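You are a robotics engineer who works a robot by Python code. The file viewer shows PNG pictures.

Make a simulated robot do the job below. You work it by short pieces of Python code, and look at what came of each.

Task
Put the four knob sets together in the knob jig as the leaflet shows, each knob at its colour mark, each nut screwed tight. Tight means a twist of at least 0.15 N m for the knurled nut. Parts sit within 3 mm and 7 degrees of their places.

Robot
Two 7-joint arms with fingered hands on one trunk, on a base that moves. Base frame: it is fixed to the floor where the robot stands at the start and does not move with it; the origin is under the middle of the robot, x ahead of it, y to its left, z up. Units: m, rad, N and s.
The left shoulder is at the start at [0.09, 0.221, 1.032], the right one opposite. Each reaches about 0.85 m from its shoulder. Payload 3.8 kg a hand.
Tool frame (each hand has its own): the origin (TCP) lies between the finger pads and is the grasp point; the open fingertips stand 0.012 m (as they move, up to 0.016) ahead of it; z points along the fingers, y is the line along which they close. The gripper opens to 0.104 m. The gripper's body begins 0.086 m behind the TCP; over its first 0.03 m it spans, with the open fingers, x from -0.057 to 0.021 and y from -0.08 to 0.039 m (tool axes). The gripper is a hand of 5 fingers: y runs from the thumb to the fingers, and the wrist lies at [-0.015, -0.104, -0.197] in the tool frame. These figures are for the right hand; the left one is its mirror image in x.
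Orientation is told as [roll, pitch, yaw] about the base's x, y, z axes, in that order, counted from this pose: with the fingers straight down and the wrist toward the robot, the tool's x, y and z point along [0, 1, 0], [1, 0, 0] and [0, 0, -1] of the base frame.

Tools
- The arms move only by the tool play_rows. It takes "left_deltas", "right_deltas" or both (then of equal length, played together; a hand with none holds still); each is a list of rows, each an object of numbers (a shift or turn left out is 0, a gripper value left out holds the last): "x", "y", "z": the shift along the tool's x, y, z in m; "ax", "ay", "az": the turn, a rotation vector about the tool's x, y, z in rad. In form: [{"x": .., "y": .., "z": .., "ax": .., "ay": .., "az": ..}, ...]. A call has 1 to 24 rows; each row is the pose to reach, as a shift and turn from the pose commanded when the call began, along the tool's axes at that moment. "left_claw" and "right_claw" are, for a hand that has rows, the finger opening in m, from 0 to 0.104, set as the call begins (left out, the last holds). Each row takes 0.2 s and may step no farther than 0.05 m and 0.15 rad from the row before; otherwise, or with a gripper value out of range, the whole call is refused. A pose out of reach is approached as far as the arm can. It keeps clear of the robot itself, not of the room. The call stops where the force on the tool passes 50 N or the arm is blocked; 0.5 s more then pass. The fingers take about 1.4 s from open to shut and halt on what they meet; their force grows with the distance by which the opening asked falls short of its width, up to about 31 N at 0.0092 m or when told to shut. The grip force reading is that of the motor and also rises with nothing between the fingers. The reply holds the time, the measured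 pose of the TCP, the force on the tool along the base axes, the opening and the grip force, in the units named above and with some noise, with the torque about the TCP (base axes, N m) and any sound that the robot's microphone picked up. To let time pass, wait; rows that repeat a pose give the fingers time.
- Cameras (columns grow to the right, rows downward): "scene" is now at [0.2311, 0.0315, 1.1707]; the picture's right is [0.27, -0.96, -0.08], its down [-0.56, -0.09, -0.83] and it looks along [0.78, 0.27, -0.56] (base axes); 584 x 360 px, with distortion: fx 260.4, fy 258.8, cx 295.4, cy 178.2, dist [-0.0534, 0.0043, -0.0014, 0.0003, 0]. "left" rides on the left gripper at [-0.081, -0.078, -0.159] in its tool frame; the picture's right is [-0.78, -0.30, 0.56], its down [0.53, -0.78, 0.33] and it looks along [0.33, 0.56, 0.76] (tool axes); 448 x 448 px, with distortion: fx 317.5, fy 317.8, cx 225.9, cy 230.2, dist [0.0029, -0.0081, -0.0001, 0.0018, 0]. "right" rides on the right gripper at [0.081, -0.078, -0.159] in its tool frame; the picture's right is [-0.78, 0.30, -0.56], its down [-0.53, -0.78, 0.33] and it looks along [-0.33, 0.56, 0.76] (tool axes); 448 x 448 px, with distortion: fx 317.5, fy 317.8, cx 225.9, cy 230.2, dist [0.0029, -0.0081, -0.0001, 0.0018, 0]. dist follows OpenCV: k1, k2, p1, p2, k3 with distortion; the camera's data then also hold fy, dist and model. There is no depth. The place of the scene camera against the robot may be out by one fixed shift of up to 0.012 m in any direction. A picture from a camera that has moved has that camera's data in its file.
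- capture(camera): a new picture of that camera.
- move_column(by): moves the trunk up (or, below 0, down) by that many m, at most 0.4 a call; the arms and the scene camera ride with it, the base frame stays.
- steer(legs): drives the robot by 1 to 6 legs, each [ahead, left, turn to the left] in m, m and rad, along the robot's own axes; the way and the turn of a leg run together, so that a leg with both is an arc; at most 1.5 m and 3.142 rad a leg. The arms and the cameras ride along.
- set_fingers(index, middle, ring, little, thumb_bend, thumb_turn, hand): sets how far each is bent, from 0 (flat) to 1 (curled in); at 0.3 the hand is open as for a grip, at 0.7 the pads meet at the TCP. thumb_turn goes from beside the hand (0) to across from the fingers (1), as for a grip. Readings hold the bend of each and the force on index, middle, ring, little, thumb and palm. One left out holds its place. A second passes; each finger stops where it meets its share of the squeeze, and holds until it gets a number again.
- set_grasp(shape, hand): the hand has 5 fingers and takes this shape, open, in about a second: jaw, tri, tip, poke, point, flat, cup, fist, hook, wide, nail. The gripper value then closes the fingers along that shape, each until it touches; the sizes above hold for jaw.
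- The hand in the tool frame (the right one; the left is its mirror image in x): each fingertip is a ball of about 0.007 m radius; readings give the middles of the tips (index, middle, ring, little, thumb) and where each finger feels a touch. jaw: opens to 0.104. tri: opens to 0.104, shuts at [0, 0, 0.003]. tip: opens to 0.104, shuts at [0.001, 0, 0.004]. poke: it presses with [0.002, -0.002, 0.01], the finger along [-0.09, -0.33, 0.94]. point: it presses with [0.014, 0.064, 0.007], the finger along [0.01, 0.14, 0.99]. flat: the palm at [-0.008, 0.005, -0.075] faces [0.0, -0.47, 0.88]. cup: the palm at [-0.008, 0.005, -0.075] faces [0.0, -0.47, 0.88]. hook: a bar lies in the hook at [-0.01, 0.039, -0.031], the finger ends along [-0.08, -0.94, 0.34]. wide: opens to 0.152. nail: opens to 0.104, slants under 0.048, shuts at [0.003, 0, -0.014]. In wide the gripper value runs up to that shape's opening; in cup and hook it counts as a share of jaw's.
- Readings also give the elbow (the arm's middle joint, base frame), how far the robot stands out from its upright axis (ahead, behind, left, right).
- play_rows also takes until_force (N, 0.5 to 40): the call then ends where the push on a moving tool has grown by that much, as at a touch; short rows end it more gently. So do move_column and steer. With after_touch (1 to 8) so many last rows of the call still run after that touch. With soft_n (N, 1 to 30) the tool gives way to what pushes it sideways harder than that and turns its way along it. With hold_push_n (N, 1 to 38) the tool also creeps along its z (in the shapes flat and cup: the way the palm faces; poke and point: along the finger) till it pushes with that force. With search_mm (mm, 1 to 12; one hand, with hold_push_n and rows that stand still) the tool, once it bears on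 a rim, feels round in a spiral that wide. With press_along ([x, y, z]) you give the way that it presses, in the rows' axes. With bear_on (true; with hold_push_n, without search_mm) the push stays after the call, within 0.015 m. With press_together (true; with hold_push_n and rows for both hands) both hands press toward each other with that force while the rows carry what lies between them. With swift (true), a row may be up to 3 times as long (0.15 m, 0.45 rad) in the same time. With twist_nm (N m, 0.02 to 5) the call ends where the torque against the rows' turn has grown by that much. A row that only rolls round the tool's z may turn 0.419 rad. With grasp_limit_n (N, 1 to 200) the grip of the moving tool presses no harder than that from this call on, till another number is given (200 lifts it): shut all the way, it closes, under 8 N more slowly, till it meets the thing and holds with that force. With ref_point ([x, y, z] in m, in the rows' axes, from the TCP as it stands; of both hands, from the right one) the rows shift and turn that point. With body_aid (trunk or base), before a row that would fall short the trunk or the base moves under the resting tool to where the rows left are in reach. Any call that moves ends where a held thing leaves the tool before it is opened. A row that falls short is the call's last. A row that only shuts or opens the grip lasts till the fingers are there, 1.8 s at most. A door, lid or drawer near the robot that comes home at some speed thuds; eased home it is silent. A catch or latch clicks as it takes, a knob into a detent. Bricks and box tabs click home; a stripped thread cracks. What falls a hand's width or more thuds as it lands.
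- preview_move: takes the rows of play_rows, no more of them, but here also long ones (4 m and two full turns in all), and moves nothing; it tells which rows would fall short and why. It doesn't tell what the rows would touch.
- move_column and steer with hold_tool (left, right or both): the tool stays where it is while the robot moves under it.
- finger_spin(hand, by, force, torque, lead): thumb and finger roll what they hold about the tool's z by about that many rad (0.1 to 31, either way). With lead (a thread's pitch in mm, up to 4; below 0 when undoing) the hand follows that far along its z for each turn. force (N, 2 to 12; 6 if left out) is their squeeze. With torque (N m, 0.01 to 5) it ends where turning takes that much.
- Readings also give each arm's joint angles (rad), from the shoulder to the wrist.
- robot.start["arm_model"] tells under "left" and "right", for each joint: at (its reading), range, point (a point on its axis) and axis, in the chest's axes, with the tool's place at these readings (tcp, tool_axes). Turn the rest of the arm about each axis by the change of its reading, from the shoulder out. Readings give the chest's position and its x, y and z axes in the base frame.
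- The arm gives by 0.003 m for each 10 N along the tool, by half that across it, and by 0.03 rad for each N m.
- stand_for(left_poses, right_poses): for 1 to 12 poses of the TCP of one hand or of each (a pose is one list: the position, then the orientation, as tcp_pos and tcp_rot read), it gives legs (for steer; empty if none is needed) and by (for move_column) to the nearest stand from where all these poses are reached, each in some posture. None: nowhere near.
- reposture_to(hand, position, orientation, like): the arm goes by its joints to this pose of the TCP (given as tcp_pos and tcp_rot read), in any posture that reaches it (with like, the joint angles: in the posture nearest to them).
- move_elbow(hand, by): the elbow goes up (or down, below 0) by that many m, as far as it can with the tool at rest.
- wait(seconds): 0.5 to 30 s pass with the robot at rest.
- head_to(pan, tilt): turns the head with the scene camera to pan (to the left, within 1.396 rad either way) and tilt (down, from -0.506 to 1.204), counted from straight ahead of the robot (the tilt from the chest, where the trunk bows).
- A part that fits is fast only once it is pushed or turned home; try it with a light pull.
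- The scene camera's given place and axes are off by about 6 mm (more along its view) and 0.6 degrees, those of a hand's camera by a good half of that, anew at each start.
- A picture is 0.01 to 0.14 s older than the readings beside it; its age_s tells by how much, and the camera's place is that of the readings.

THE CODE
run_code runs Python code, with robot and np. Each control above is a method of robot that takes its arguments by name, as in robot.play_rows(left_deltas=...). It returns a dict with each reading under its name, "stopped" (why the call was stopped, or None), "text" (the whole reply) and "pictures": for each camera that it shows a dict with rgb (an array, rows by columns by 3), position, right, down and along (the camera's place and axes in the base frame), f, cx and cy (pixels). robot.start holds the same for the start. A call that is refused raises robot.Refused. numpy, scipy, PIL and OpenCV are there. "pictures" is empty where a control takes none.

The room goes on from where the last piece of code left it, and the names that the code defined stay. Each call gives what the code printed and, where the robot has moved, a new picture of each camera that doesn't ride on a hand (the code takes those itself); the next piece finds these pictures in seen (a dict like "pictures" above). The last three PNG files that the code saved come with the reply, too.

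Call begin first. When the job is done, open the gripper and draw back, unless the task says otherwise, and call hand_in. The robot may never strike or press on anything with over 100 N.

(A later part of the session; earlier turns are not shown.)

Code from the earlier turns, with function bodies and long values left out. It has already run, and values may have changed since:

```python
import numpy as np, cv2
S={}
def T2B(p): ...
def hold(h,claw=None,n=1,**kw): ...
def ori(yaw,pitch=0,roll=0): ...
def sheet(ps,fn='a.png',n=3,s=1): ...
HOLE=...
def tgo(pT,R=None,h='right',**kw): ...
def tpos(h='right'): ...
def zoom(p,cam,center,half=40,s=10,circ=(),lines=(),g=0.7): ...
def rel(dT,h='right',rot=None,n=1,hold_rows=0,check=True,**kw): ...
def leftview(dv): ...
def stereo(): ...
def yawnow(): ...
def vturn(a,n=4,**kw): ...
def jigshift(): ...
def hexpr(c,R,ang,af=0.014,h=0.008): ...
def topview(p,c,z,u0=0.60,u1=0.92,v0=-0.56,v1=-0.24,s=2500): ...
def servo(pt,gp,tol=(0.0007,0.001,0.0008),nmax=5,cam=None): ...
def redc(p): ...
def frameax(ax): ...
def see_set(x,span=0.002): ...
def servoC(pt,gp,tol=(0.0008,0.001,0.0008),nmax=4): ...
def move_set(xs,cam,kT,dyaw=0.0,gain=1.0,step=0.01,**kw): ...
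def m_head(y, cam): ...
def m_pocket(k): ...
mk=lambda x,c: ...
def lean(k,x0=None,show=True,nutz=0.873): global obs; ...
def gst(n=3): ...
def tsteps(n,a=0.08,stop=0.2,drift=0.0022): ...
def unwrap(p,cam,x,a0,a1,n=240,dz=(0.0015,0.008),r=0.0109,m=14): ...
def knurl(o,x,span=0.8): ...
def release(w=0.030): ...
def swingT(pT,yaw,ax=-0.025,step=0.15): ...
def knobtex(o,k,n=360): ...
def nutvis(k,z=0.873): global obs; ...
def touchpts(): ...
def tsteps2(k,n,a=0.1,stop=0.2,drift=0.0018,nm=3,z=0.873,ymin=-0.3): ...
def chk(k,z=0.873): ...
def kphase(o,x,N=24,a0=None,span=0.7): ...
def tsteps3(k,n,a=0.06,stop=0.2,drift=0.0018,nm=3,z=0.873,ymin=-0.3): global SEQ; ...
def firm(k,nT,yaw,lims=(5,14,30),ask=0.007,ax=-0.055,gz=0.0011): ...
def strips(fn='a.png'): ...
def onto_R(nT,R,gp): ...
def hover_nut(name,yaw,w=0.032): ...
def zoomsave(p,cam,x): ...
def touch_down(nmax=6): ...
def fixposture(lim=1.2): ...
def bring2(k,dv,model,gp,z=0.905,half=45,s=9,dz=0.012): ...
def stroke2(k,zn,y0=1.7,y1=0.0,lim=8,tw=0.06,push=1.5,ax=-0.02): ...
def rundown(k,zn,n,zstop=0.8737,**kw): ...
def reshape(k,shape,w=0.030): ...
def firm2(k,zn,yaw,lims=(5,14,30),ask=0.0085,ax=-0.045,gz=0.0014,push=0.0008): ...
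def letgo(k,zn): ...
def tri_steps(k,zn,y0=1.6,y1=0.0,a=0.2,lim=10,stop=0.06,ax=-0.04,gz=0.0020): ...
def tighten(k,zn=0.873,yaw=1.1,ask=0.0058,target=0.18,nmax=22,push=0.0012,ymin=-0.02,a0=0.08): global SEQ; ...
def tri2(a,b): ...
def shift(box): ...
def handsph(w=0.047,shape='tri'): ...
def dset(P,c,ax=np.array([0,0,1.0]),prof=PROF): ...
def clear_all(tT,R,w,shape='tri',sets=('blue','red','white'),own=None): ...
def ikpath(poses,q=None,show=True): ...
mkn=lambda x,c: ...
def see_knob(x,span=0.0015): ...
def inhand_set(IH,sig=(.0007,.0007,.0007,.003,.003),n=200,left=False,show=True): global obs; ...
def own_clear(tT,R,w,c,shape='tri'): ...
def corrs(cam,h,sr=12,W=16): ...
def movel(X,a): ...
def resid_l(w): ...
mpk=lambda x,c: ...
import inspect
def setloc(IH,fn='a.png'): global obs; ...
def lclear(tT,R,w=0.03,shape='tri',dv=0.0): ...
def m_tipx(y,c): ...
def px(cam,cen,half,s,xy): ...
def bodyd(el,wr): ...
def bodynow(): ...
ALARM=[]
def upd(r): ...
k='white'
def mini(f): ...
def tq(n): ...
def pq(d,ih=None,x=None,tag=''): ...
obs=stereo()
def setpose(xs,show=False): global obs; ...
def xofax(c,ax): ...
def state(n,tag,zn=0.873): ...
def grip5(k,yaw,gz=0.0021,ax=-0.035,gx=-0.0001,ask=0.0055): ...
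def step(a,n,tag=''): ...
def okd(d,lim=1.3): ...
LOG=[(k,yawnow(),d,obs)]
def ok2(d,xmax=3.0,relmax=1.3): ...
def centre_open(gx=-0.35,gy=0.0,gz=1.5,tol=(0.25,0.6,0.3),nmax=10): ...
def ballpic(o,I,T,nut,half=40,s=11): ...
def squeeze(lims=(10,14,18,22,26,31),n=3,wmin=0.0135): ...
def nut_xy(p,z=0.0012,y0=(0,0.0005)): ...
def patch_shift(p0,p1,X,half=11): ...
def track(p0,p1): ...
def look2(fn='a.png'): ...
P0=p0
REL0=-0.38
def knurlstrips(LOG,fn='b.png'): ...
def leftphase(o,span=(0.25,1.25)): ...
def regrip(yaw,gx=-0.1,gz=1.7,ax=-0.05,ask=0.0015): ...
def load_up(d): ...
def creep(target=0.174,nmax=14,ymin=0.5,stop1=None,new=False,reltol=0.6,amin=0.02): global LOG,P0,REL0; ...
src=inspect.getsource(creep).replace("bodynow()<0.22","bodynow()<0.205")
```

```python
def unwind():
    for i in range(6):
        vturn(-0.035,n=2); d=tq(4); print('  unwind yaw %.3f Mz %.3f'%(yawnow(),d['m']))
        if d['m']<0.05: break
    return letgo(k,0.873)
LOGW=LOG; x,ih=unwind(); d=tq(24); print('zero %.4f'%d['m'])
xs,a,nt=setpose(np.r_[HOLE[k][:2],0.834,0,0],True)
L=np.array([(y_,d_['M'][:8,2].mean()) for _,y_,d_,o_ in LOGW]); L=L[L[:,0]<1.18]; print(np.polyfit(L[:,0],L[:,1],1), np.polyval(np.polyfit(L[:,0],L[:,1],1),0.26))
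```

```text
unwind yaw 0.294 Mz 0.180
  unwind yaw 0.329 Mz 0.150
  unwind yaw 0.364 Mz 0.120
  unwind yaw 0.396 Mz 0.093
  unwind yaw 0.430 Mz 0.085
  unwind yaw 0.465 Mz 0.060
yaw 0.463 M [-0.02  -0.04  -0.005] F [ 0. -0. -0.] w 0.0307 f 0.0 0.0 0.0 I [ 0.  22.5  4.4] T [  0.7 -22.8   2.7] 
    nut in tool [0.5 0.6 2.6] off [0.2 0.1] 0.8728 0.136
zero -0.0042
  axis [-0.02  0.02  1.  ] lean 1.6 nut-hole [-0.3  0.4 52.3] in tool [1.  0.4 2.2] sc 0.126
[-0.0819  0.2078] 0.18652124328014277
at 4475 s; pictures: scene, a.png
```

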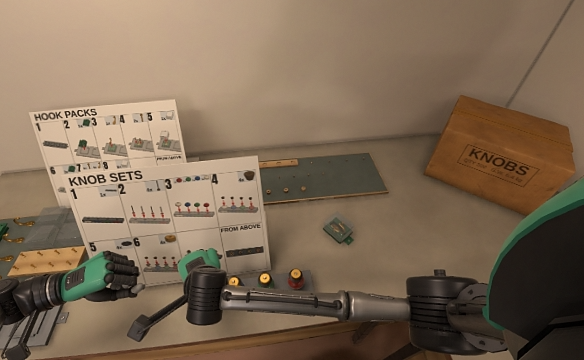

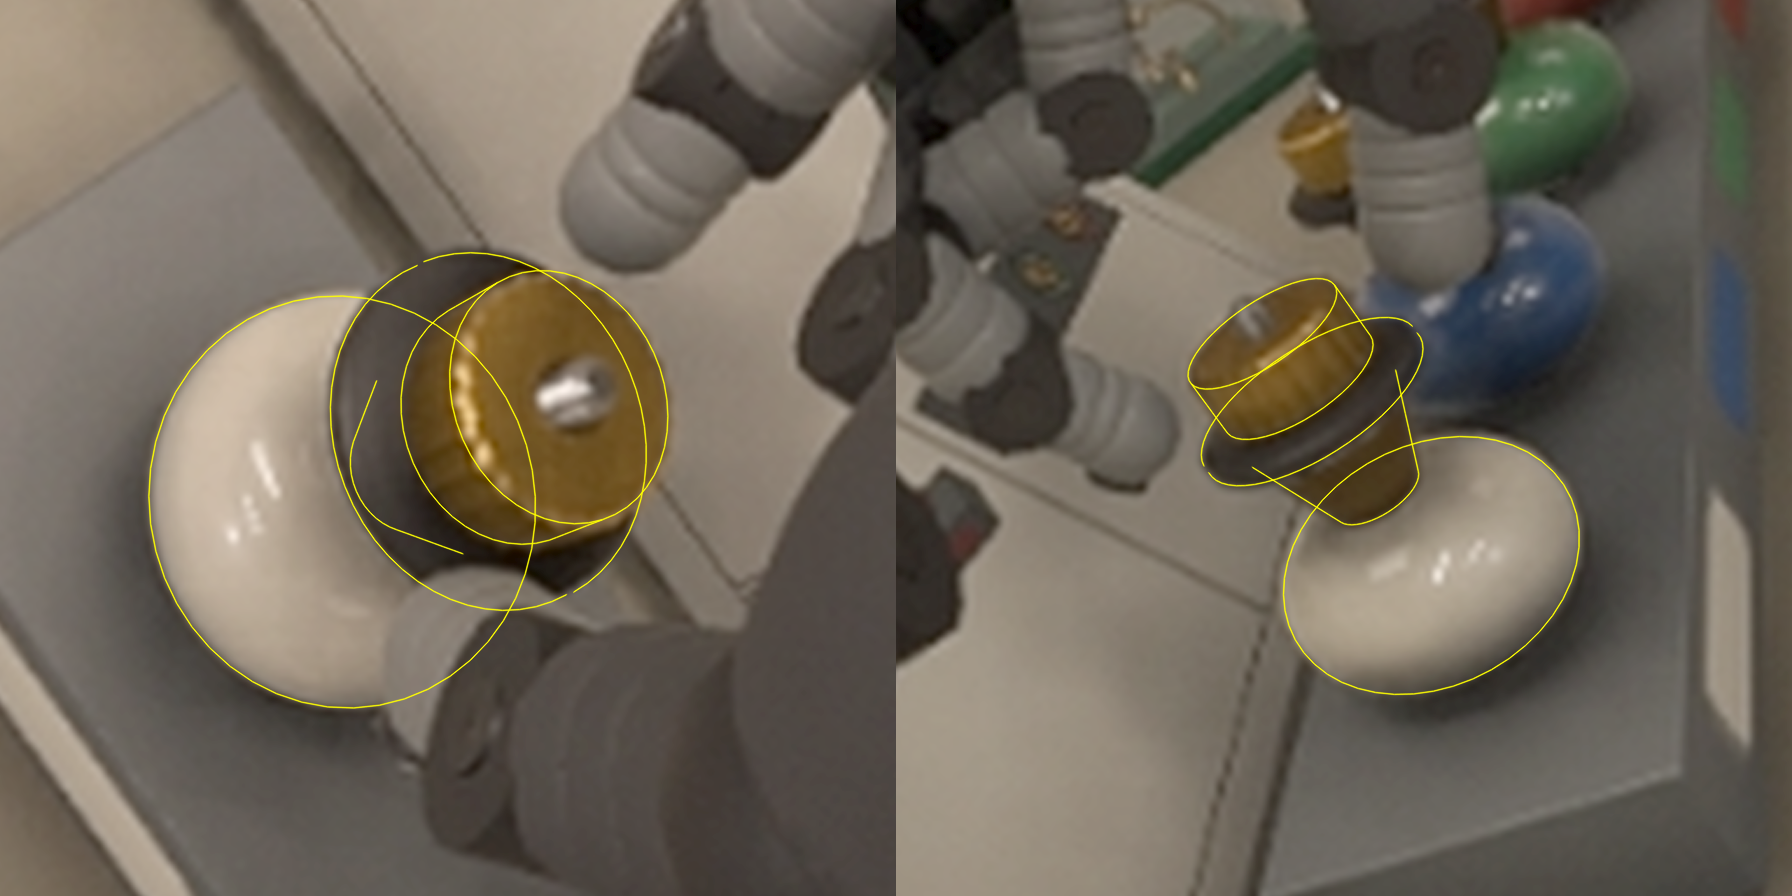

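```python
def goto_set(kk,dv,yaw=0.9):
    global k
    swingT(np.r_[HOLE[k][:2],tpos()[2]+0.001],0.9); rel([0,0,0.925-tpos()[2]],n=6)
    k=kk; tgo([*HOLE[k][:2],0.925],ori(0.9)); leftview(dv); print(S['right_joint angles'],bodynow())
goto_set('blue',0)
ok,d=regrip(1.45); print(ok)
sheet([zoom(p,c,T2B(np.r_[HOLE[k][:2],0.868]),half=45,s=10,g=0.6) for p,c,m in obs],'a.png',n=2)
```

```text
[0.37, 0.665, -1.042, 2.058, 0.309, -1.075, 0.578] 0.2923070901746278
nut - wanted, tool mm [-0.3  0.4 -0.4] 2
open: nut in tool [-0.06  0.14  1.97] tries 1
5N yaw 1.449 Mz -0.003(n3) Mxy [0.02 0.  ] F [-0.2  0.1  0.3] f [5.2 5.2] I [ 0.9 14.8  3.7] T [ -0.2 -15.4   3. ] tI [-0.2  9.9  3.7] tT [  0.  -11.2   4.2] nut [-0.1 -0.2  1.8] [ 0.2 -0.3] 0.873
10N yaw 1.449 Mz 0.020(n3) Mxy [ 0.02 -0.  ] F [-0.1  0.1  0. ] f [10.2 10.2] I [-0.1 15.5  3.4] T [ -0.2 -15.4   3. ] tI [-0.1 10.   3.7] tT [ -0.3 -11.    2.9] nut [-0.1 -0.3  1.6] [ 0.2 -0.4] 0.8731
   w 0.0149 10.1
14N yaw 1.449 Mz 0.010(n3) Mxy [-0.02  0.01] F [ 0.1 -0.2  2. ] f [11.9 12.8] I [ 1.6 11.1  3.1] T [ -0.6 -12.9   0.9] tI [ 1.  10.1  2.8] tT [ -0.  -12.3   2.7] nut [-0.1 -0.6  2.3] [ 0.2 -0.8] 0.873
   w 0.0138 13.9
True
at 4498 s; pictures: scene, a.png
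```

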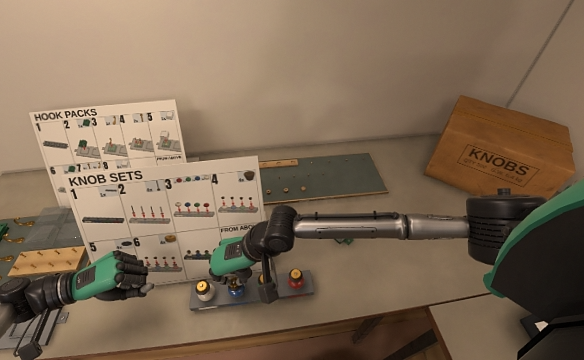

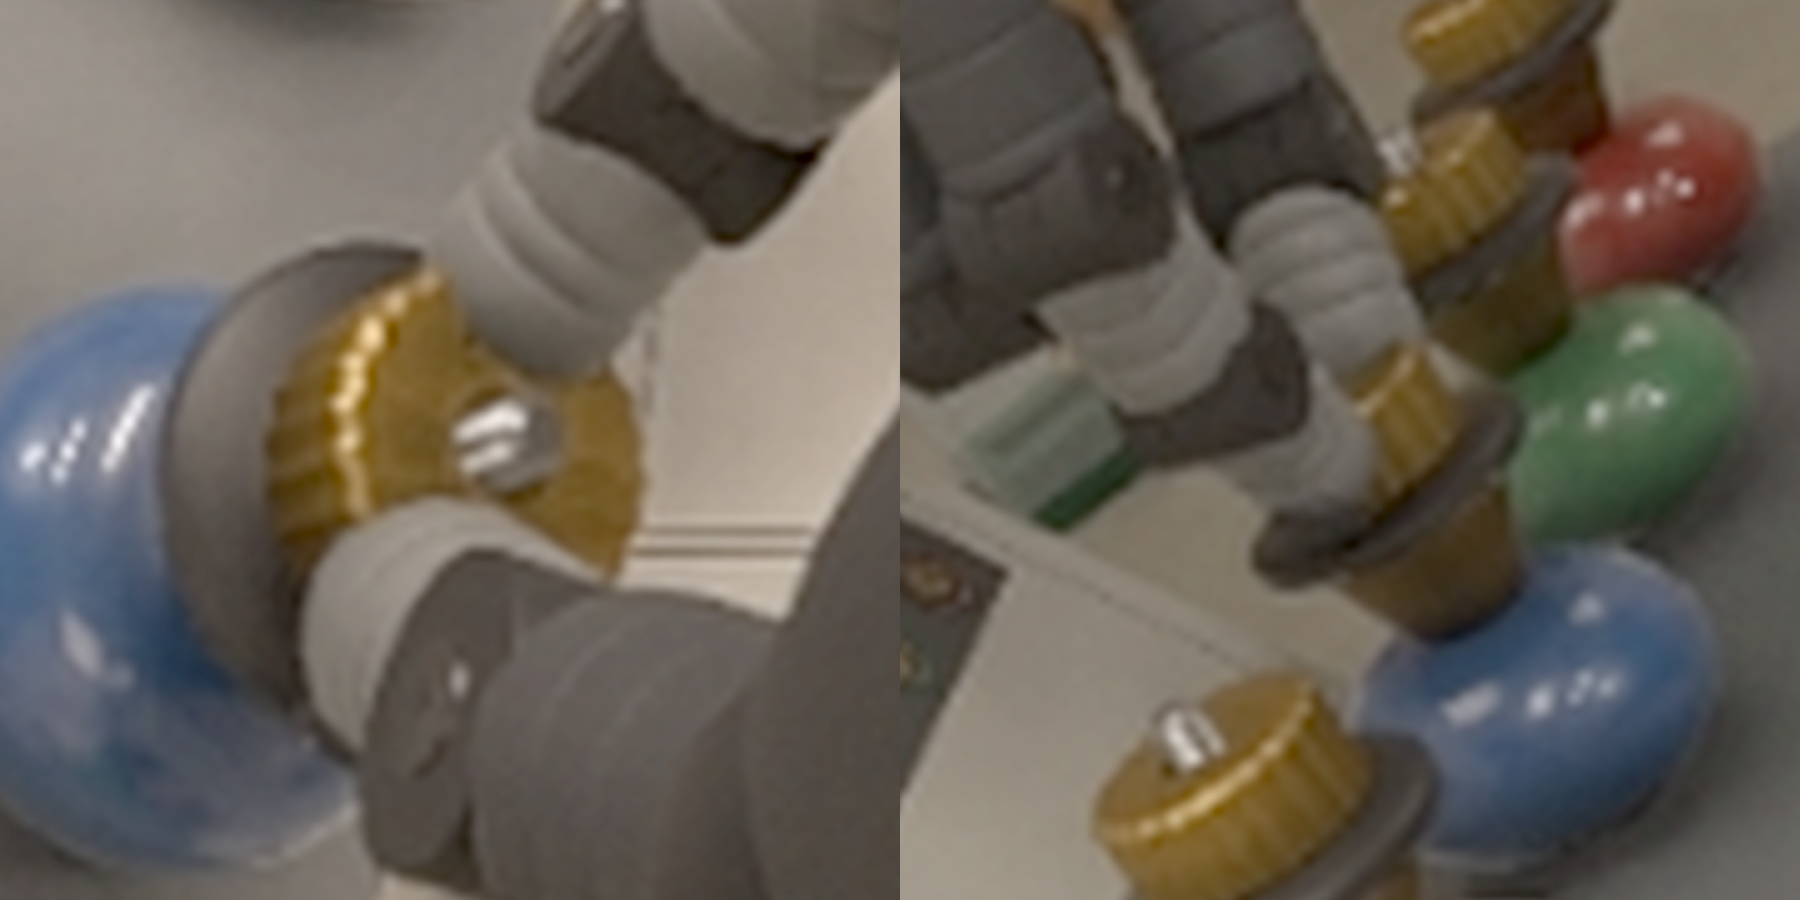

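```python
def creep(target=0.186,nmax=30,ymin=0.3,new=False,reltol=0.6,ratio=0.0062):
    global LOG,P0,REL0
    if new:
        d=state(3,'start'); LOG=[(k,yawnow(),d,obs)]; P0=obs[0][0]; REL0=nut_xy(P0)[0][0]; print('   rel0',round(REL0,2))
    d=LOG[-1][2]; m=d['m']; f0=min(d['f'])
    for i in range(nmax):
        cap_=ratio*min(d['f']); room=cap_-m
        a=0.06 if room>0.07 else (0.04 if room>0.04 else 0.022)
        if yawnow()-a<ymin or bodynow()<0.21: return 'range',m
        r=vturn(a,n=2); d=tq(4 if room>0.07 else 8); m=d['m']; ob_=stereo(); n,fi,ft=track(P0,ob_[0][0]); rel_=n[0]-(fi[0]+ft[0])/2
        d['x']=np.r_[HOLE[k][:2],0.873,0,0]; LOG.append((k,yawnow(),d,ob_))
        print('yaw %.3f Mz %.3f'%(yawnow(),m),'F',np.round(d['F'],1),'f',np.round(d['f'],1),'nut',np.round(n,2),'dI',np.round(fi,2),'dT',np.round(ft,2),'rel %.2f'%rel_,'tz',np.round(d['tp'][:,2],1),r['stopped'] or '')
        if abs(rel_-REL0)>reltol or abs(n[0])>2.5 or min(d['fl'])<0.8*f0 or r['stopped'] or ALARM: return 'drift',m
        last=[l[2]['m'] for l in LOG[-3:]]
        if len(last)==3 and np.mean(last)>=target-0.003: return 'tight',np.mean(last)
        if len(last)==3 and np.mean(last)>=ratio*min(d['f']): return 'grip limit',np.mean(last)
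    return 'n',m
for i in range(6):
    d=step(0.05,3)
    if d['m']>0.03 or abs(d['ih'][0])>1.0: break
if abs(d['ih'][0])<1.0:
    ok,d=squeeze((17,21),wmin=0.008); print(ok)
    if ok: print(creep(new=True,nmax=8))
look2()
```

```text
a0.050 yaw 1.399 Mz 0.010(n3) Mxy [-0.03  0.  ] F [-0.2 -0.3  2.9] f [12.1 13.8] I [ 1.6 11.1  3.1] T [ -0.6 -12.9   0.9] tI [ 0.9 10.2  3. ] tT [  0.2 -11.5   4.2] nut [-0.3 -0.5  2.6] [ 0.5 -0.6] 0.8727
a0.050 yaw 1.348 Mz 0.057(n3) Mxy [-0.08  0.02] F [-0.3 -0.8  3.1] f [11.7 14.2] I [ 1.6 11.1  3.1] T [ -1.5 -13.1   1.5] tI [ 0.8 10.   3.4] tT [  0.1 -12.1   5.1] nut [-0.  -0.   2.6] [-0.1  0.2] 0.8729
17N yaw 1.347 Mz -0.000(n3) Mxy [-0.03 -0.02] F [-0.8 -1.2 17.4] f [16.7 24.8] I [1.7 8.1 2.1] T [ -1.2 -10.1   1.4] tI [-3.   7.8 10.1] tT [ -4.  -11.1   8.5] nut [-1.3 -1.8 10. ] [1.5 1.2] 0.873
   w 0.0094 17.0
False
at 4506 s; pictures: scene, a.png
```

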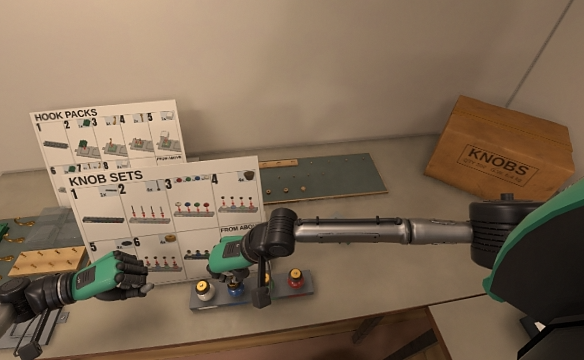

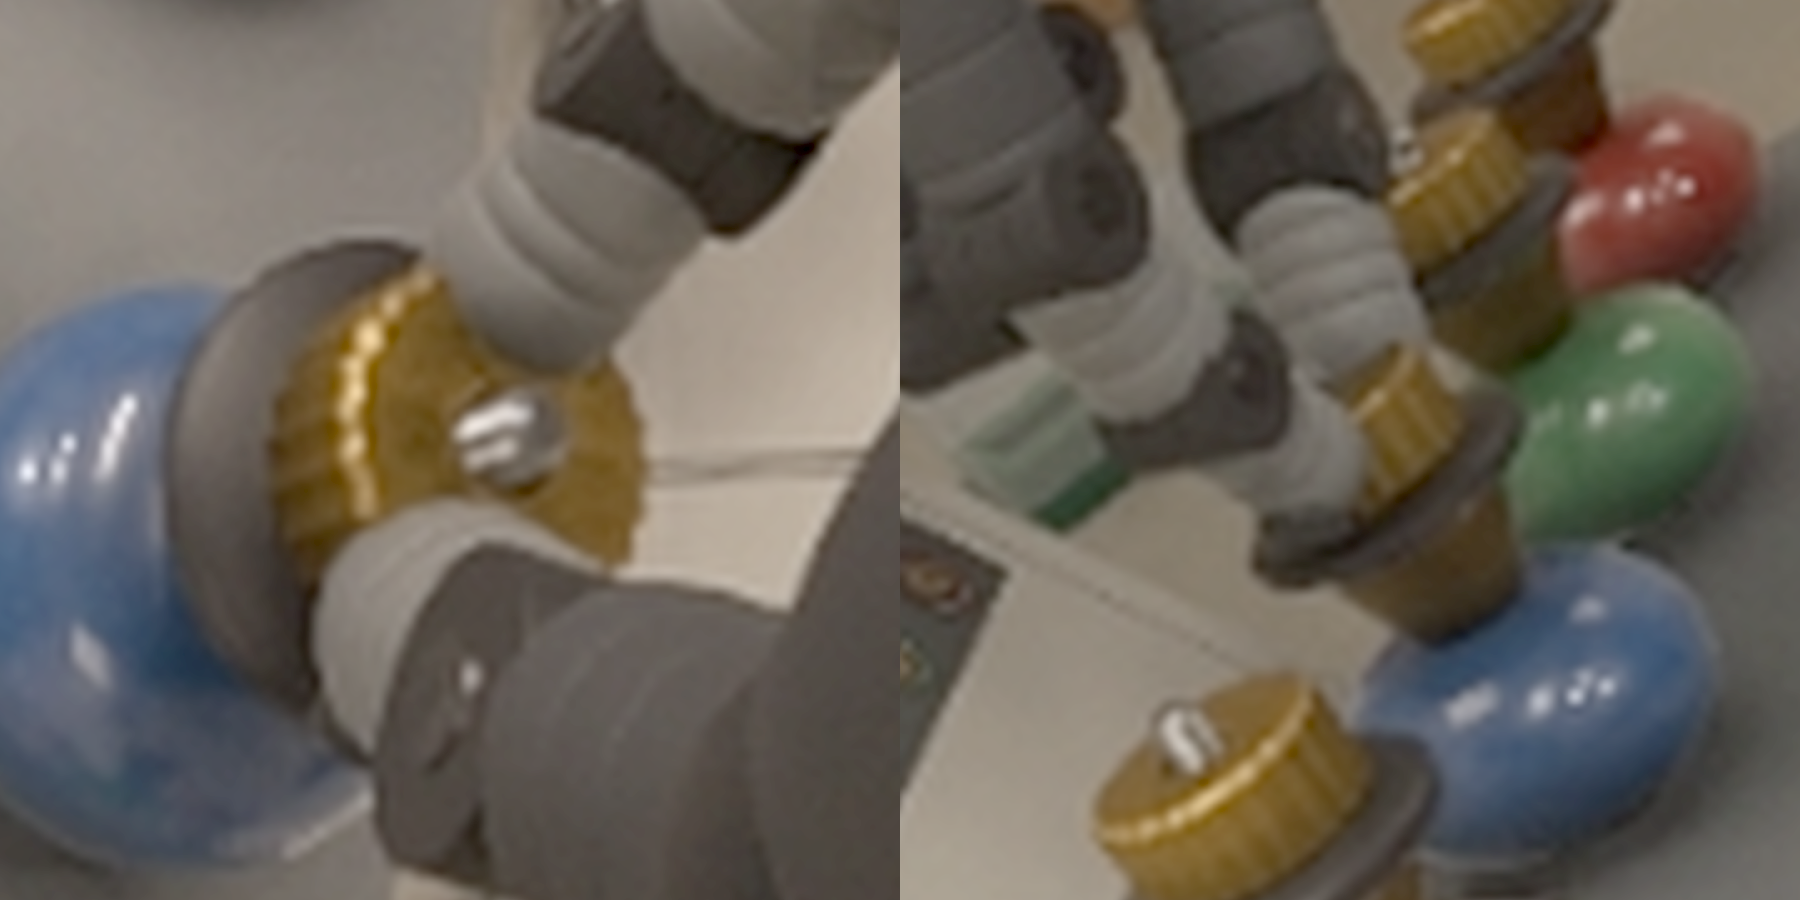

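```python
xs,a,nt=setpose(np.r_[HOLE[k][:2],0.834,0.001,0.002],False); d=tq(2); pq(d); print(tpos())
sheet([zoom(p,c,T2B(np.r_[HOLE[k][:2],0.862]),half=56,s=8,g=0.6) for p,c,m in obs],'a.png',n=2)
```

```text
axis [0.003 0.016 1.   ] lean 0.9 nut-hole [ 1.6  0.9 52. ] in tool [-1.5 -2.1 10.1] sc 0.092
 yaw 1.347 Mz 0.030(n2) Mxy [-0.01 -0.01] F [-1.  -1.2 17.5] f [16.8 24.6] I [1.7 8.1 2.1] T [ -1.2 -10.1   1.4] tI [-2.8  8.  10.3] tT [ -3.8 -11.5   9.1]
[ 0.7268 -0.1617  0.8823]
at 4508 s; pictures: scene, a.png
```

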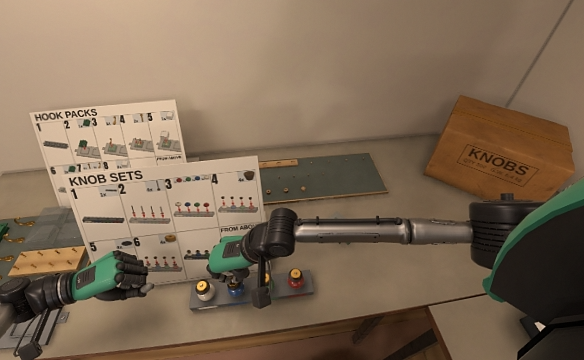

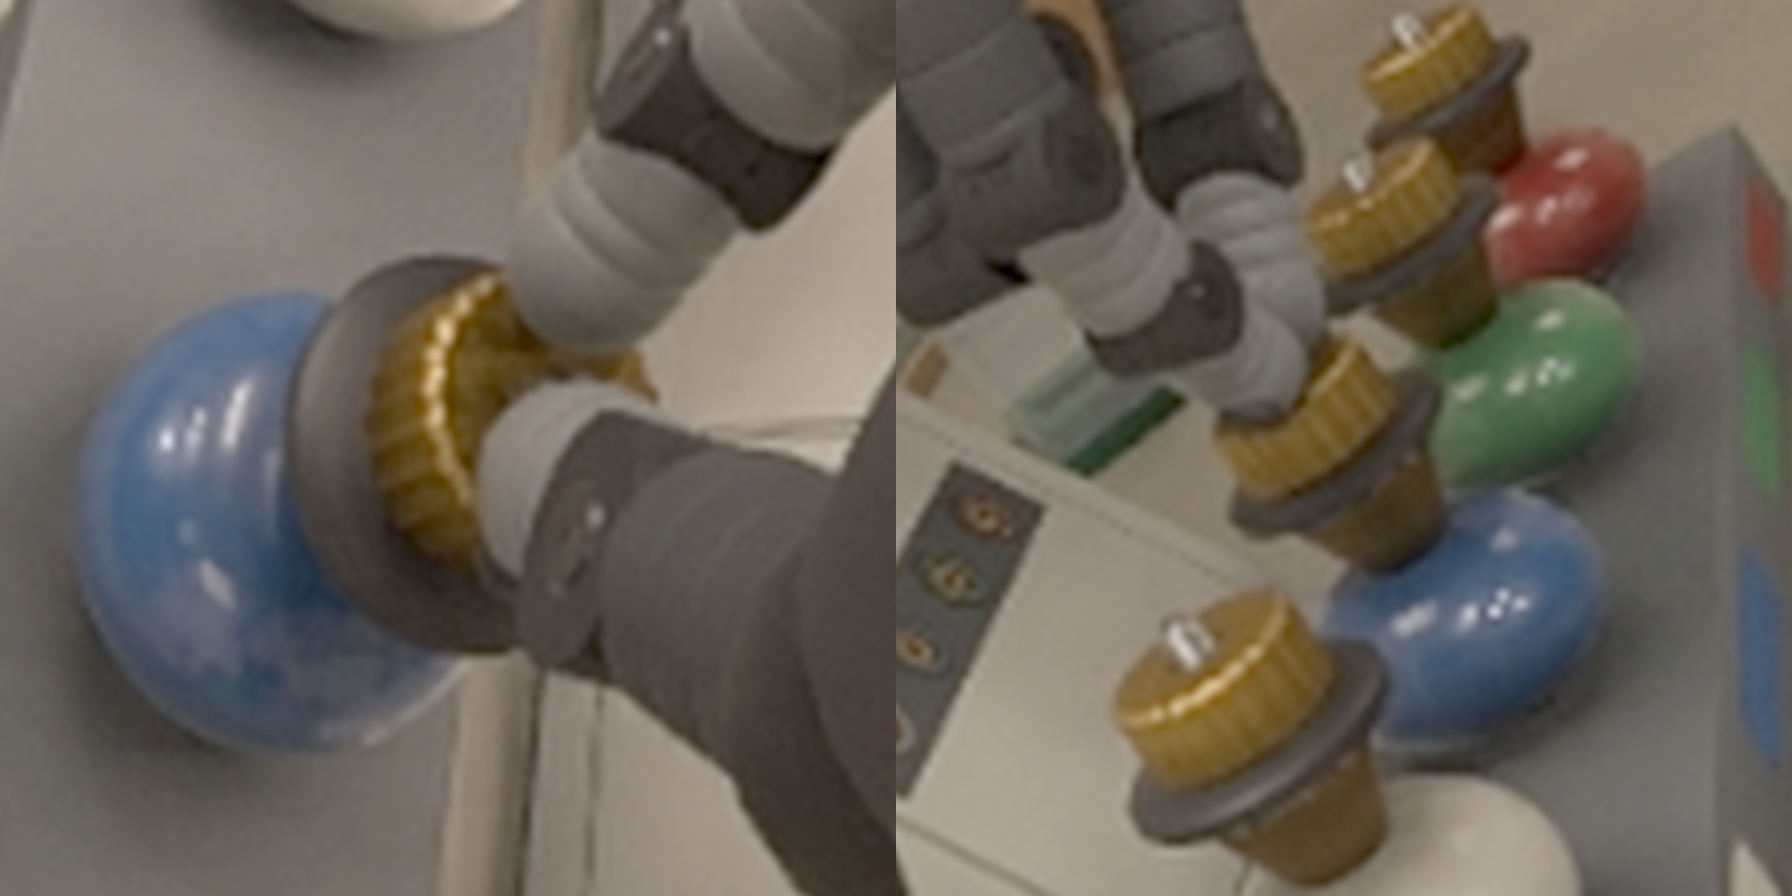

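```python
import datetime, inspect
def pr():
    print('z %.4f'%tpos('right')[2] if True else '', 'F',S['right_force'],'mean',S.get('right_mean force'),'w',S['right_width'],'ff',S['right_finger forces'],'tips',S['right_fingertips'][0],S['right_fingertips'][4],'touch',S['right_touch'][0],S['right_touch'][4])
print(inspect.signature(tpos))
r=rel([0,0,0.002],hold_rows=2,grasp_limit_n=8)
pr()
r=rel([0,0,0.002],hold_rows=2,grasp_limit_n=5)
pr()
```

```text
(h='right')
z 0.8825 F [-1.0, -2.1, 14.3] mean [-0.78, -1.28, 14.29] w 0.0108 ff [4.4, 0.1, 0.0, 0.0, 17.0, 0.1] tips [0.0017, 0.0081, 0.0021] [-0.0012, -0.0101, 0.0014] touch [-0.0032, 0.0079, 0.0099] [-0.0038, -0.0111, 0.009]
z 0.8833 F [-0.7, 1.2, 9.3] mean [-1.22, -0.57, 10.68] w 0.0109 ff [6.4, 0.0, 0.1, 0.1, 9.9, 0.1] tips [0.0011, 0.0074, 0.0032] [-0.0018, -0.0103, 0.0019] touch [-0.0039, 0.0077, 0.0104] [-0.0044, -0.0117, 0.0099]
at 4510 s; pictures: scene
```

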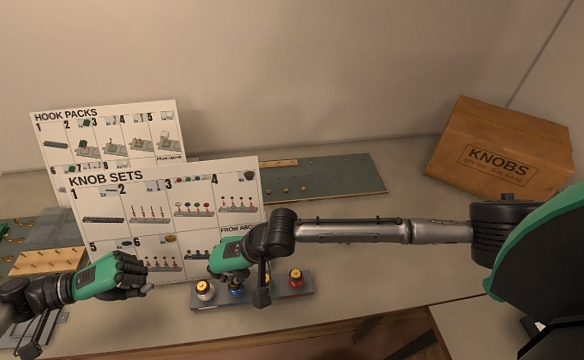

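```python
for i in range(6):
    r=rel([0,0,0.0015],hold_rows=2,grasp_limit_n=5)
    pr()
    if S['right_mean force'][2]<1.5: break
```

```text
z 0.8834 F [-1.5, -1.3, 8.9] mean [-1.23, -0.83, 8.76] w 0.0113 ff [5.5, 0.1, 0.0, 0.0, 10.5, 0.1] tips [0.0011, 0.0074, 0.0032] [-0.0018, -0.0103, 0.0019] touch [-0.0044, 0.0086, 0.0096] [-0.0042, -0.011, 0.0088]
z 0.8834 F [-0.2, -0.6, 6.0] mean [-1.04, -0.43, 6.81] w 0.0113 ff [5.1, 0.0, 0.0, 0.0, 8.8, 0.0] tips [0.0011, 0.0074, 0.0032] [-0.0018, -0.0103, 0.0019] touch [-0.004, 0.0078, 0.01] [-0.0036, -0.0118, 0.0096]
z 0.8840 F [0.5, 0.1, 2.9] mean [-0.44, 0.01, 3.11] w 0.0113 ff [3.4, 0.0, 0.0, 0.0, 5.6, 0.0] tips [0.0011, 0.0074, 0.0032] [-0.0007, -0.0103, 0.002] touch [-0.0028, 0.0079, 0.0091] [-0.0045, -0.0122, 0.0101]
z 0.8839 F [-0.5, 0.2, 2.0] mean [-0.39, -0.12, 1.58] w 0.0113 ff [1.6, 0.1, 0.0, 0.0, 1.8, 0.1] tips [0.0011, 0.0074, 0.0032] [0.0002, -0.0099, 0.0018] touch [0.0001, 0.0088, 0.0105] [-0.0011, -0.0121, 0.0102]
Traceback (most recent call last):
  File "code370", line 3, in <module>
    pr()
    ~~^^
  File "code369", line 2, in pr
    print('z %.4f'%tpos('right')[2] if True else '', 'F',S['right_force'],'mean',S.get('right_mean force'),'w',S['right_width'],'ff',S['right_finger forces'],'tips',S['right_fingertips'][0],S['right_fingertips'][4],'touch',S['right_touch'][0],S['right_touch'][4])
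                                                                                                                                                                                                                               ~^^^^^^^^^^^^^^^
KeyError: 'right_touch'
at 4514 s; pictures: scene
```

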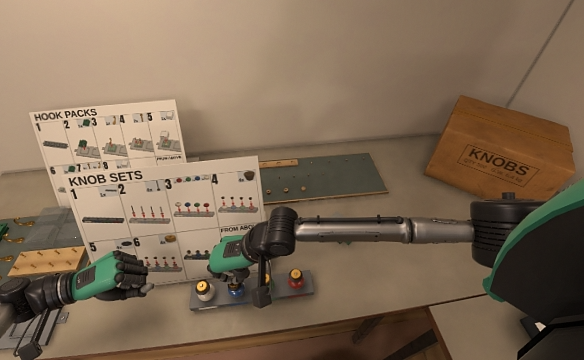

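```python
print(tpos(), S['right_force'], S['right_finger forces'], S['right_width'])
rel([0,0,0.004],hold_rows=1)
for w in (0.018,0.030):
    hold('right',claw=w,n=3,grasp_limit_n=200)
    print(tpos(), S['right_force'], S['right_finger forces'], S['right_width'])
out=setpose(np.r_[HOLE[k][:2],0.834,0,0],True)
print(out)
```

```text
[ 0.7275 -0.1638  0.8863] [0.0, 0.0, 0.0] [0.0, 0.0, 0.0, 0.0, 0.0, 0.0] 0.01
[ 0.7274 -0.1644  0.8889] [0.1, -0.4, -0.5] [0.1, 0.0, 0.0, 0.0, 0.1, 0.0] 0.0189
[ 0.7273 -0.1644  0.8889] [0.1, 0.0, -0.5] [0.1, 0.0, 0.1, 0.0, 0.0, 0.0] 0.0292
  axis [-0.025 -0.002  1.   ] lean 1.4 nut-hole [-0.1 -0.2 52.1] in tool [ 0.1 -1.9 15.8] sc 0.097
(array([ 0.7276, -0.1654,  0.8336,  0.0002, -0.0021]), array([-0.0251, -0.0023,  0.9997]), array([ 0.7267, -0.1655,  0.873 ]))
at 4518 s; pictures: scene, a.png
```

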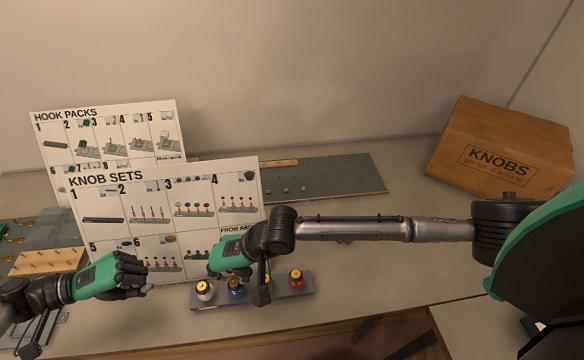

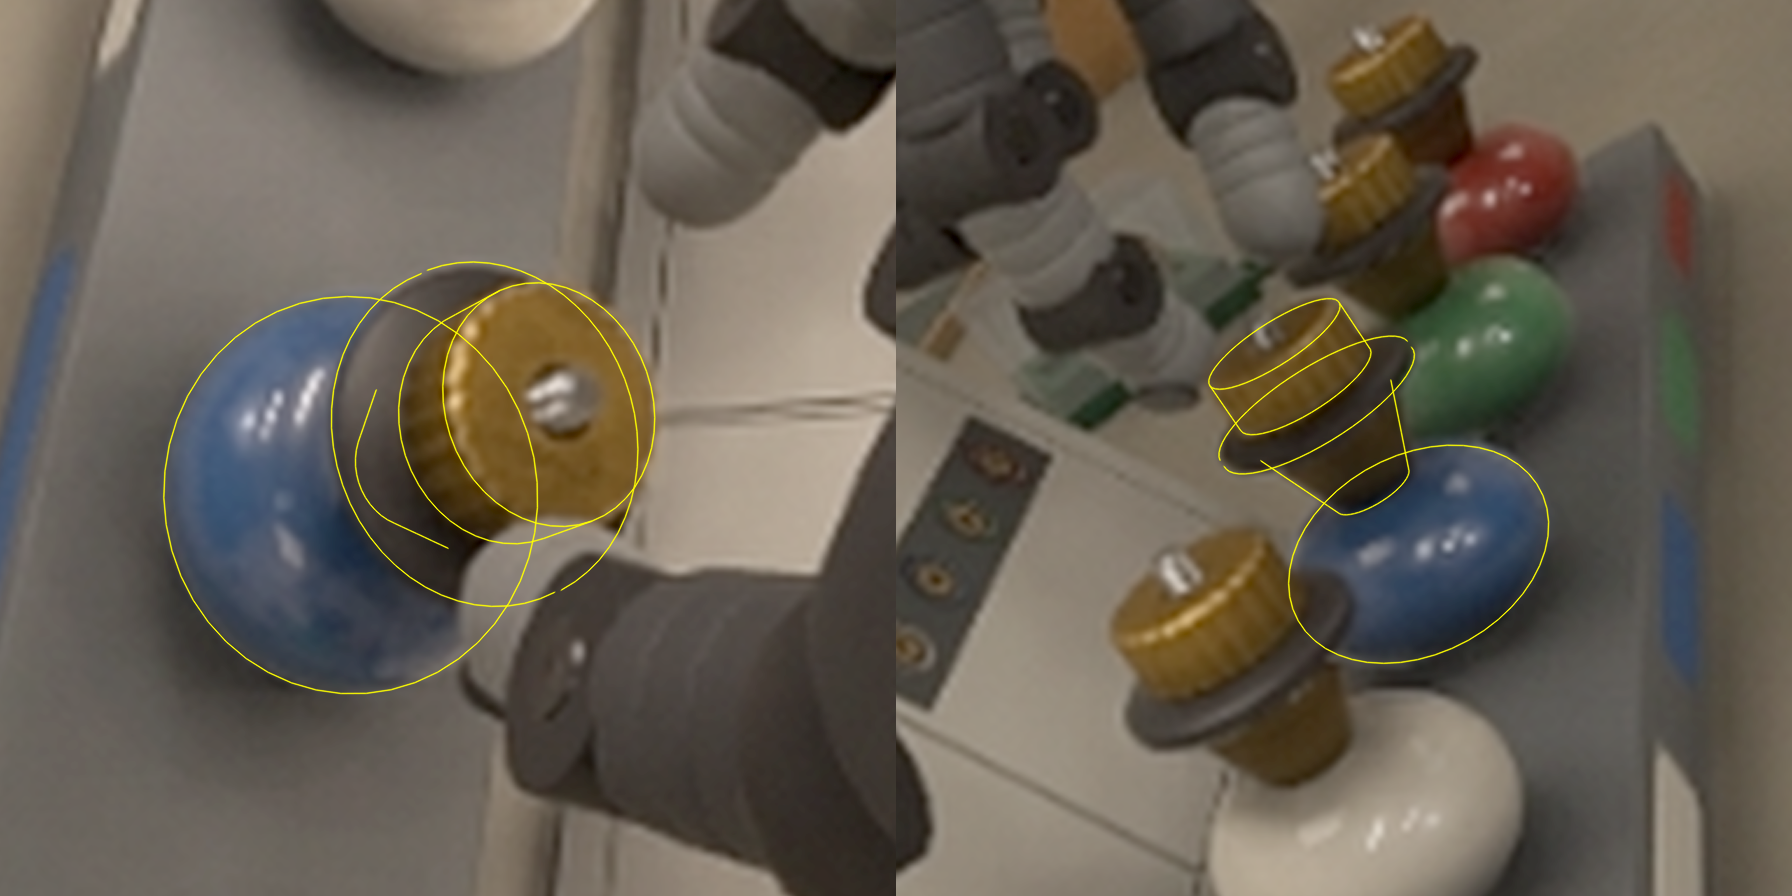

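```python
ok,d=regrip(1.45,gx=-0.1,gz=1.4)
print(ok, d['w'], bodynow(), ALARM)
look2()
```

```text
nut - wanted, tool mm [-0.1  0.1 -0.2] 4
open: nut in tool [-0.34 -0.08  1.48] tries 1
5N yaw 1.452 Mz 0.003(n3) Mxy [-0.04 -0.02] F [ 0.1 -0.6  0.8] f [4.7 6.2] I [ 0.2 14.8  3.6] T [  0.  -16.5   2.9] tI [ 0.4 10.   4.2] tT [  0.3 -10.9   4.2] nut [ 0.1 -0.1  1.3] [0.3 0.2] 0.8729
10N yaw 1.452 Mz 0.000(n3) Mxy [-0.04 -0.  ] F [-0.1 -0.7  1.2] f [ 9.3 11. ] I [-0.8 15.2  3.8] T [  0.5 -15.1   2.8] tI [ 0.  10.8  4.1] tT [  0.2 -10.1   3.8] nut [0.4 1.2 1.4] [0.1 1.6] 0.873
   w 0.0151 10.4
14N yaw 1.453 Mz 0.003(n3) Mxy [-0.04 -0.03] F [ 0.5 -1.   1.1] f [12.6 14.6] I [ 1.4 13.4  3.7] T [  0.6 -14.5   2.7] tI [ 0.8 10.7  3.4] tT [  0.  -11.4   4.3] nut [ 0.7 -1.   0.5] [-0.4 -0.7] 0.874
   w 0.0154 14.3
True 0.0154 0.3449494636197014 []
at 4537 s; pictures: scene, a.png
```

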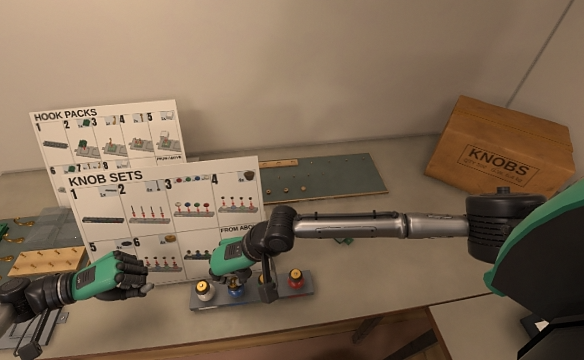

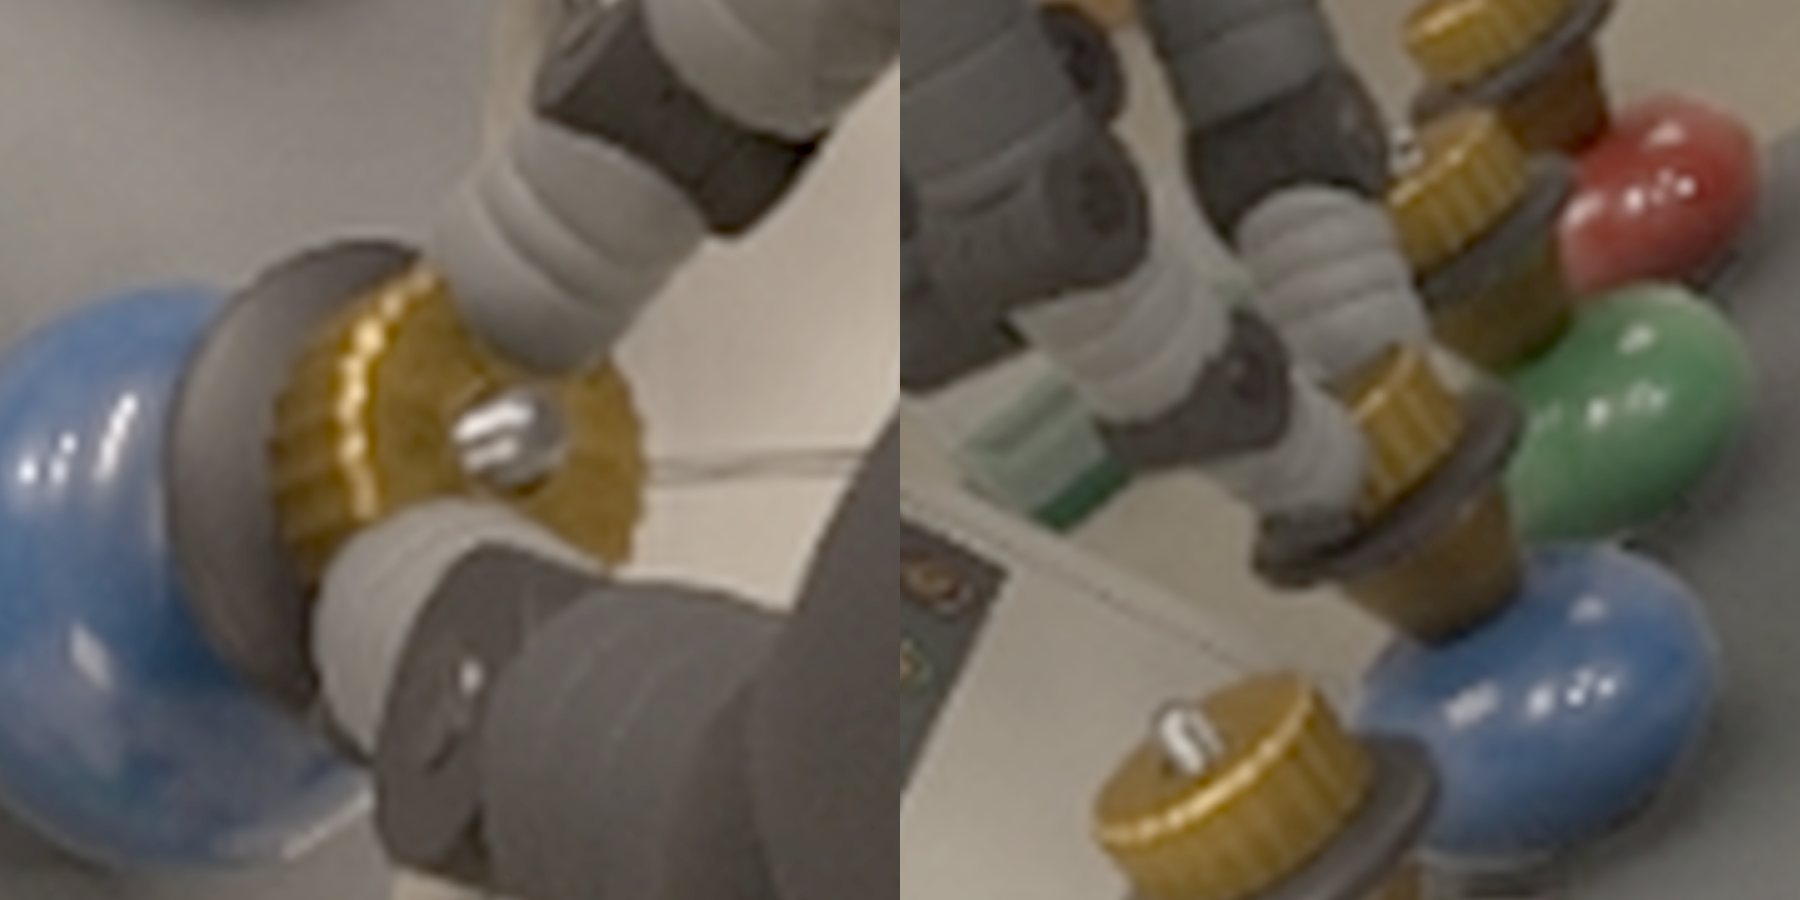

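```python
ok,d=load_up(d)
print(ok,d['w'],bodynow(),ALARM)
```

```text
push yaw 1.451 Mz 0.003(n3) Mxy [-0.05 -0.02] F [ 0.2 -1.   2.1] f [11.6 13.1] I [ 1.3 11.2  2.8] T [ -0.1 -11.8   2.1] tI [ 1.6 10.9  3.3] tT [  0.4 -11.5   4.1] nut [ 0.  -0.5  2.1] [ 0.2 -0.1] 0.8724
a0.040 yaw 1.412 Mz 0.025(n4) Mxy [-0.07 -0.01] F [ 0.5 -1.2  3.4] f [10.8 13.8] I [ 1.1 10.5  3.2] T [  0.4 -11.4   2.2] tI [ 0.6 10.2  2.7] tT [  0.8 -12.4   5.1] nut [ 1.4 -1.4  0.7] [-0.8 -1.2] 0.8739
False 0.014 0.343433850675067 []
at 4543 s; pictures: scene
```

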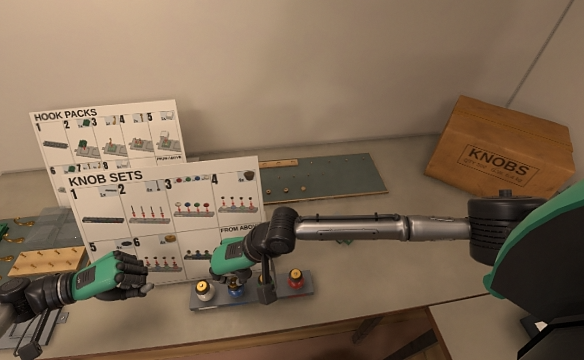

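```python
vturn(-0.02,n=2); d=tq(3); print(d['m'])
print(letgo(k,0.873))
out=setpose(np.r_[HOLE[k][:2],0.834,0,0],False)
ok,d=regrip(1.65,gx=-0.1,gz=1.4)
print(ok, d['w'], bodynow(), ALARM, S['right_joint angles'])
```

```text
0.01
yaw 1.431 M [-0.005  0.     0.005] F [0.1 0.2 0.2] w 0.028 f 0.0 0.1 0.1 I [ 0.4 22.5  4.5] T [ -0.2 -22.8   3.3] 
    nut in tool [-0.1 -1.5  1.7] off [0.1 0. ] 0.8727 0.114
(array([ 0.7269, -0.1652,  0.8727,  0.    ,  0.    ]), array([-0.0001, -0.0015,  0.0017]))
  axis [-0.032  0.003  0.999] lean 1.9 nut-hole [-0.5 -0.3 52.4] in tool [ 0.6 -1.9  0.9] sc 0.088
nut - wanted, tool mm [-0.6 -0.2 -0.1] 7
open: nut in tool [-0.2  -0.27  1.68] tries 6
5N yaw 1.652 Mz -0.003(n3) Mxy [-0.01 -0.01] F [ 0.2 -0.5  0.4] f [4.4 5.2] I [ 0.1 15.4  4.4] T [  0.7 -17.1   3.2] tI [1.  9.7 3.7] tT [ -0.9 -11.9   5.3] nut [0.2 0.1 1. ] [0.1 0.3] 0.8732
10N yaw 1.652 Mz -0.007(n3) Mxy [-0.02 -0.01] F [-0.  -0.2  0.1] f [8.2 9.4] I [ 0.1 15.4  4.4] T [  0.2 -15.5   2.9] tI [ 0.9 11.   3.1] tT [  0.1 -11.2   4.1] nut [0.2 0.2 1.1] [0.1 0.3] 0.8731
   w 0.0176 9.9
14N yaw 1.652 Mz 0.000(n3) Mxy [-0.04  0.01] F [ 0.  -0.2  0.2] f [11.6 13.1] I [ 0.1 15.4  4.4] T [  0.2 -15.5   2.9] tI [ 1.  10.   2.9] tT [  0.1 -11.    4. ] nut [0.4 0.1 1.1] [-0.   0.2] 0.8731
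   w 0.0168 14.4
True 0.0168 0.3637365353903001 [] [0.628, 0.714, -1.267, 1.737, 1.162, -0.712, -0.534]
at 4580 s; pictures: scene
```

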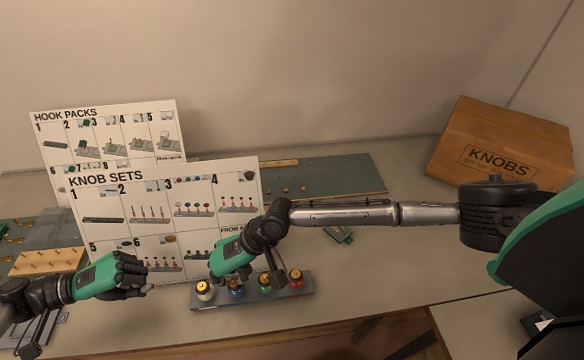

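```python
def load_up2(d):
    off=d['x'][:2]-HOLE[k][:2]; mv=-off*0.8*(np.linalg.norm(off)>0.0005)
    rel([mv[0],mv[1],-0.0007 if d['F'][2]<1.0 else 0],n=2); d=state(3,'push')
    for i in range(7):
        d=step(0.04,4)
        if d['m']>0.03 or abs(d['ih'][0])>1.0 or d['w']<0.0143: break
    if abs(d['ih'][0])>1.0 or d['w']<0.0143: return False,d
    return squeeze((18,22,26,31),wmin=0.0140)
ok,d=load_up2(d)
print(ok,d['w'],bodynow(),ALARM)
```

```text
push yaw 1.653 Mz 0.000(n3) Mxy [-0.05 -0.02] F [-0.  -1.   2.6] f [12.4 15.3] I [ 0.1 15.4  4.4] T [  0.2 -15.5   2.9] tI [ 0.9 10.9  3.2] tT [ -1.  -11.4   4.3] nut [-0.1  0.   0.7] [ 0.6 -0.1] 0.8731
a0.040 yaw 1.613 Mz 0.000(n4) Mxy [-0.05 -0.02] F [ 0.2 -0.6  3. ] f [12.8 15.6] I [ 0.1 15.4  4.4] T [ -0.2 -15.5   2.8] tI [ 0.8 10.9  3.1] tT [ -0.5 -10.5   4.2] nut [0.6 0.5 0.7] [-0.3  0.5] 0.873
a0.040 yaw 1.576 Mz -0.007(n4) Mxy [-0.03 -0.02] F [-0.  -0.6  1.7] f [12.5 14.8] I [ 0.1 15.4  4.4] T [  0.  -14.9   3.1] tI [ 1.  10.8  2.8] tT [  0.1 -10.8   4.4] nut [ 0.5 -0.1  0.8] [ 0.1 -0.2] 0.8731
a0.040 yaw 1.532 Mz 0.005(n4) Mxy [-0.03  0.  ] F [ 0.2 -0.4  1.5] f [12.4 14.6] I [ 0.1 15.4  4.4] T [ -0.3 -15.    3.1] tI [ 1.  11.1  2.8] tT [ -1. -11.   4.] nut [0.7 0.3 0.9] [-0.3  0.2] 0.873
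a0.040 yaw 1.493 Mz 0.020(n4) Mxy [-0.05 -0.01] F [ 0.4 -0.5  2.9] f [12.6 15.5] I [ 0.1 15.4  4.4] T [ -0.4 -14.8   2.8] tI [ 1.2 11.3  3.2] tT [ -0.9 -10.8   4.1] nut [-0.2  0.   0.8] [ 0.4 -0.2] 0.8729
a0.040 yaw 1.455 Mz 0.005(n4) Mxy [-0.04 -0.  ] F [ 0.4 -0.5  1.1] f [12.8 14.6] I [ 0.1 15.4  4.4] T [  0.8 -15.2   2.9] tI [ 1.  10.7  3. ] tT [  0.1 -11.3   3.7] nut [0.6 0.2 0.8] [-0.2 -0.1] 0.8729
a0.040 yaw 1.412 Mz 0.033(n4) Mxy [-0.03 -0.01] F [ 0.3 -0.5  0.8] f [12.6 14.5] I [ 0.1 15.4  4.4] T [ -0.5 -14.6   3. ] tI [ 0.1 11.3  2.8] tT [  0.2 -10.7   2.7] nut [0.6 0.3 0.8] [-0.2  0.3] 0.8728
18N yaw 1.410 Mz -0.047(n3) Mxy [-0.04  0.02] F [-0.  -0.9  3.6] f [15.5 17.9] I [ 5.1 11.2  2.5] T [ -2.8 -11.1   2.1] tI [ 4.8 10.3  4. ] tT [ -1.4 -10.1   3.1] nut [0.2 0.4 2. ] [-0.   0.5] 0.8728
   w 0.0124 17.7
False 0.0124 0.3411153183536584 []
at 4606 s; pictures: scene
```

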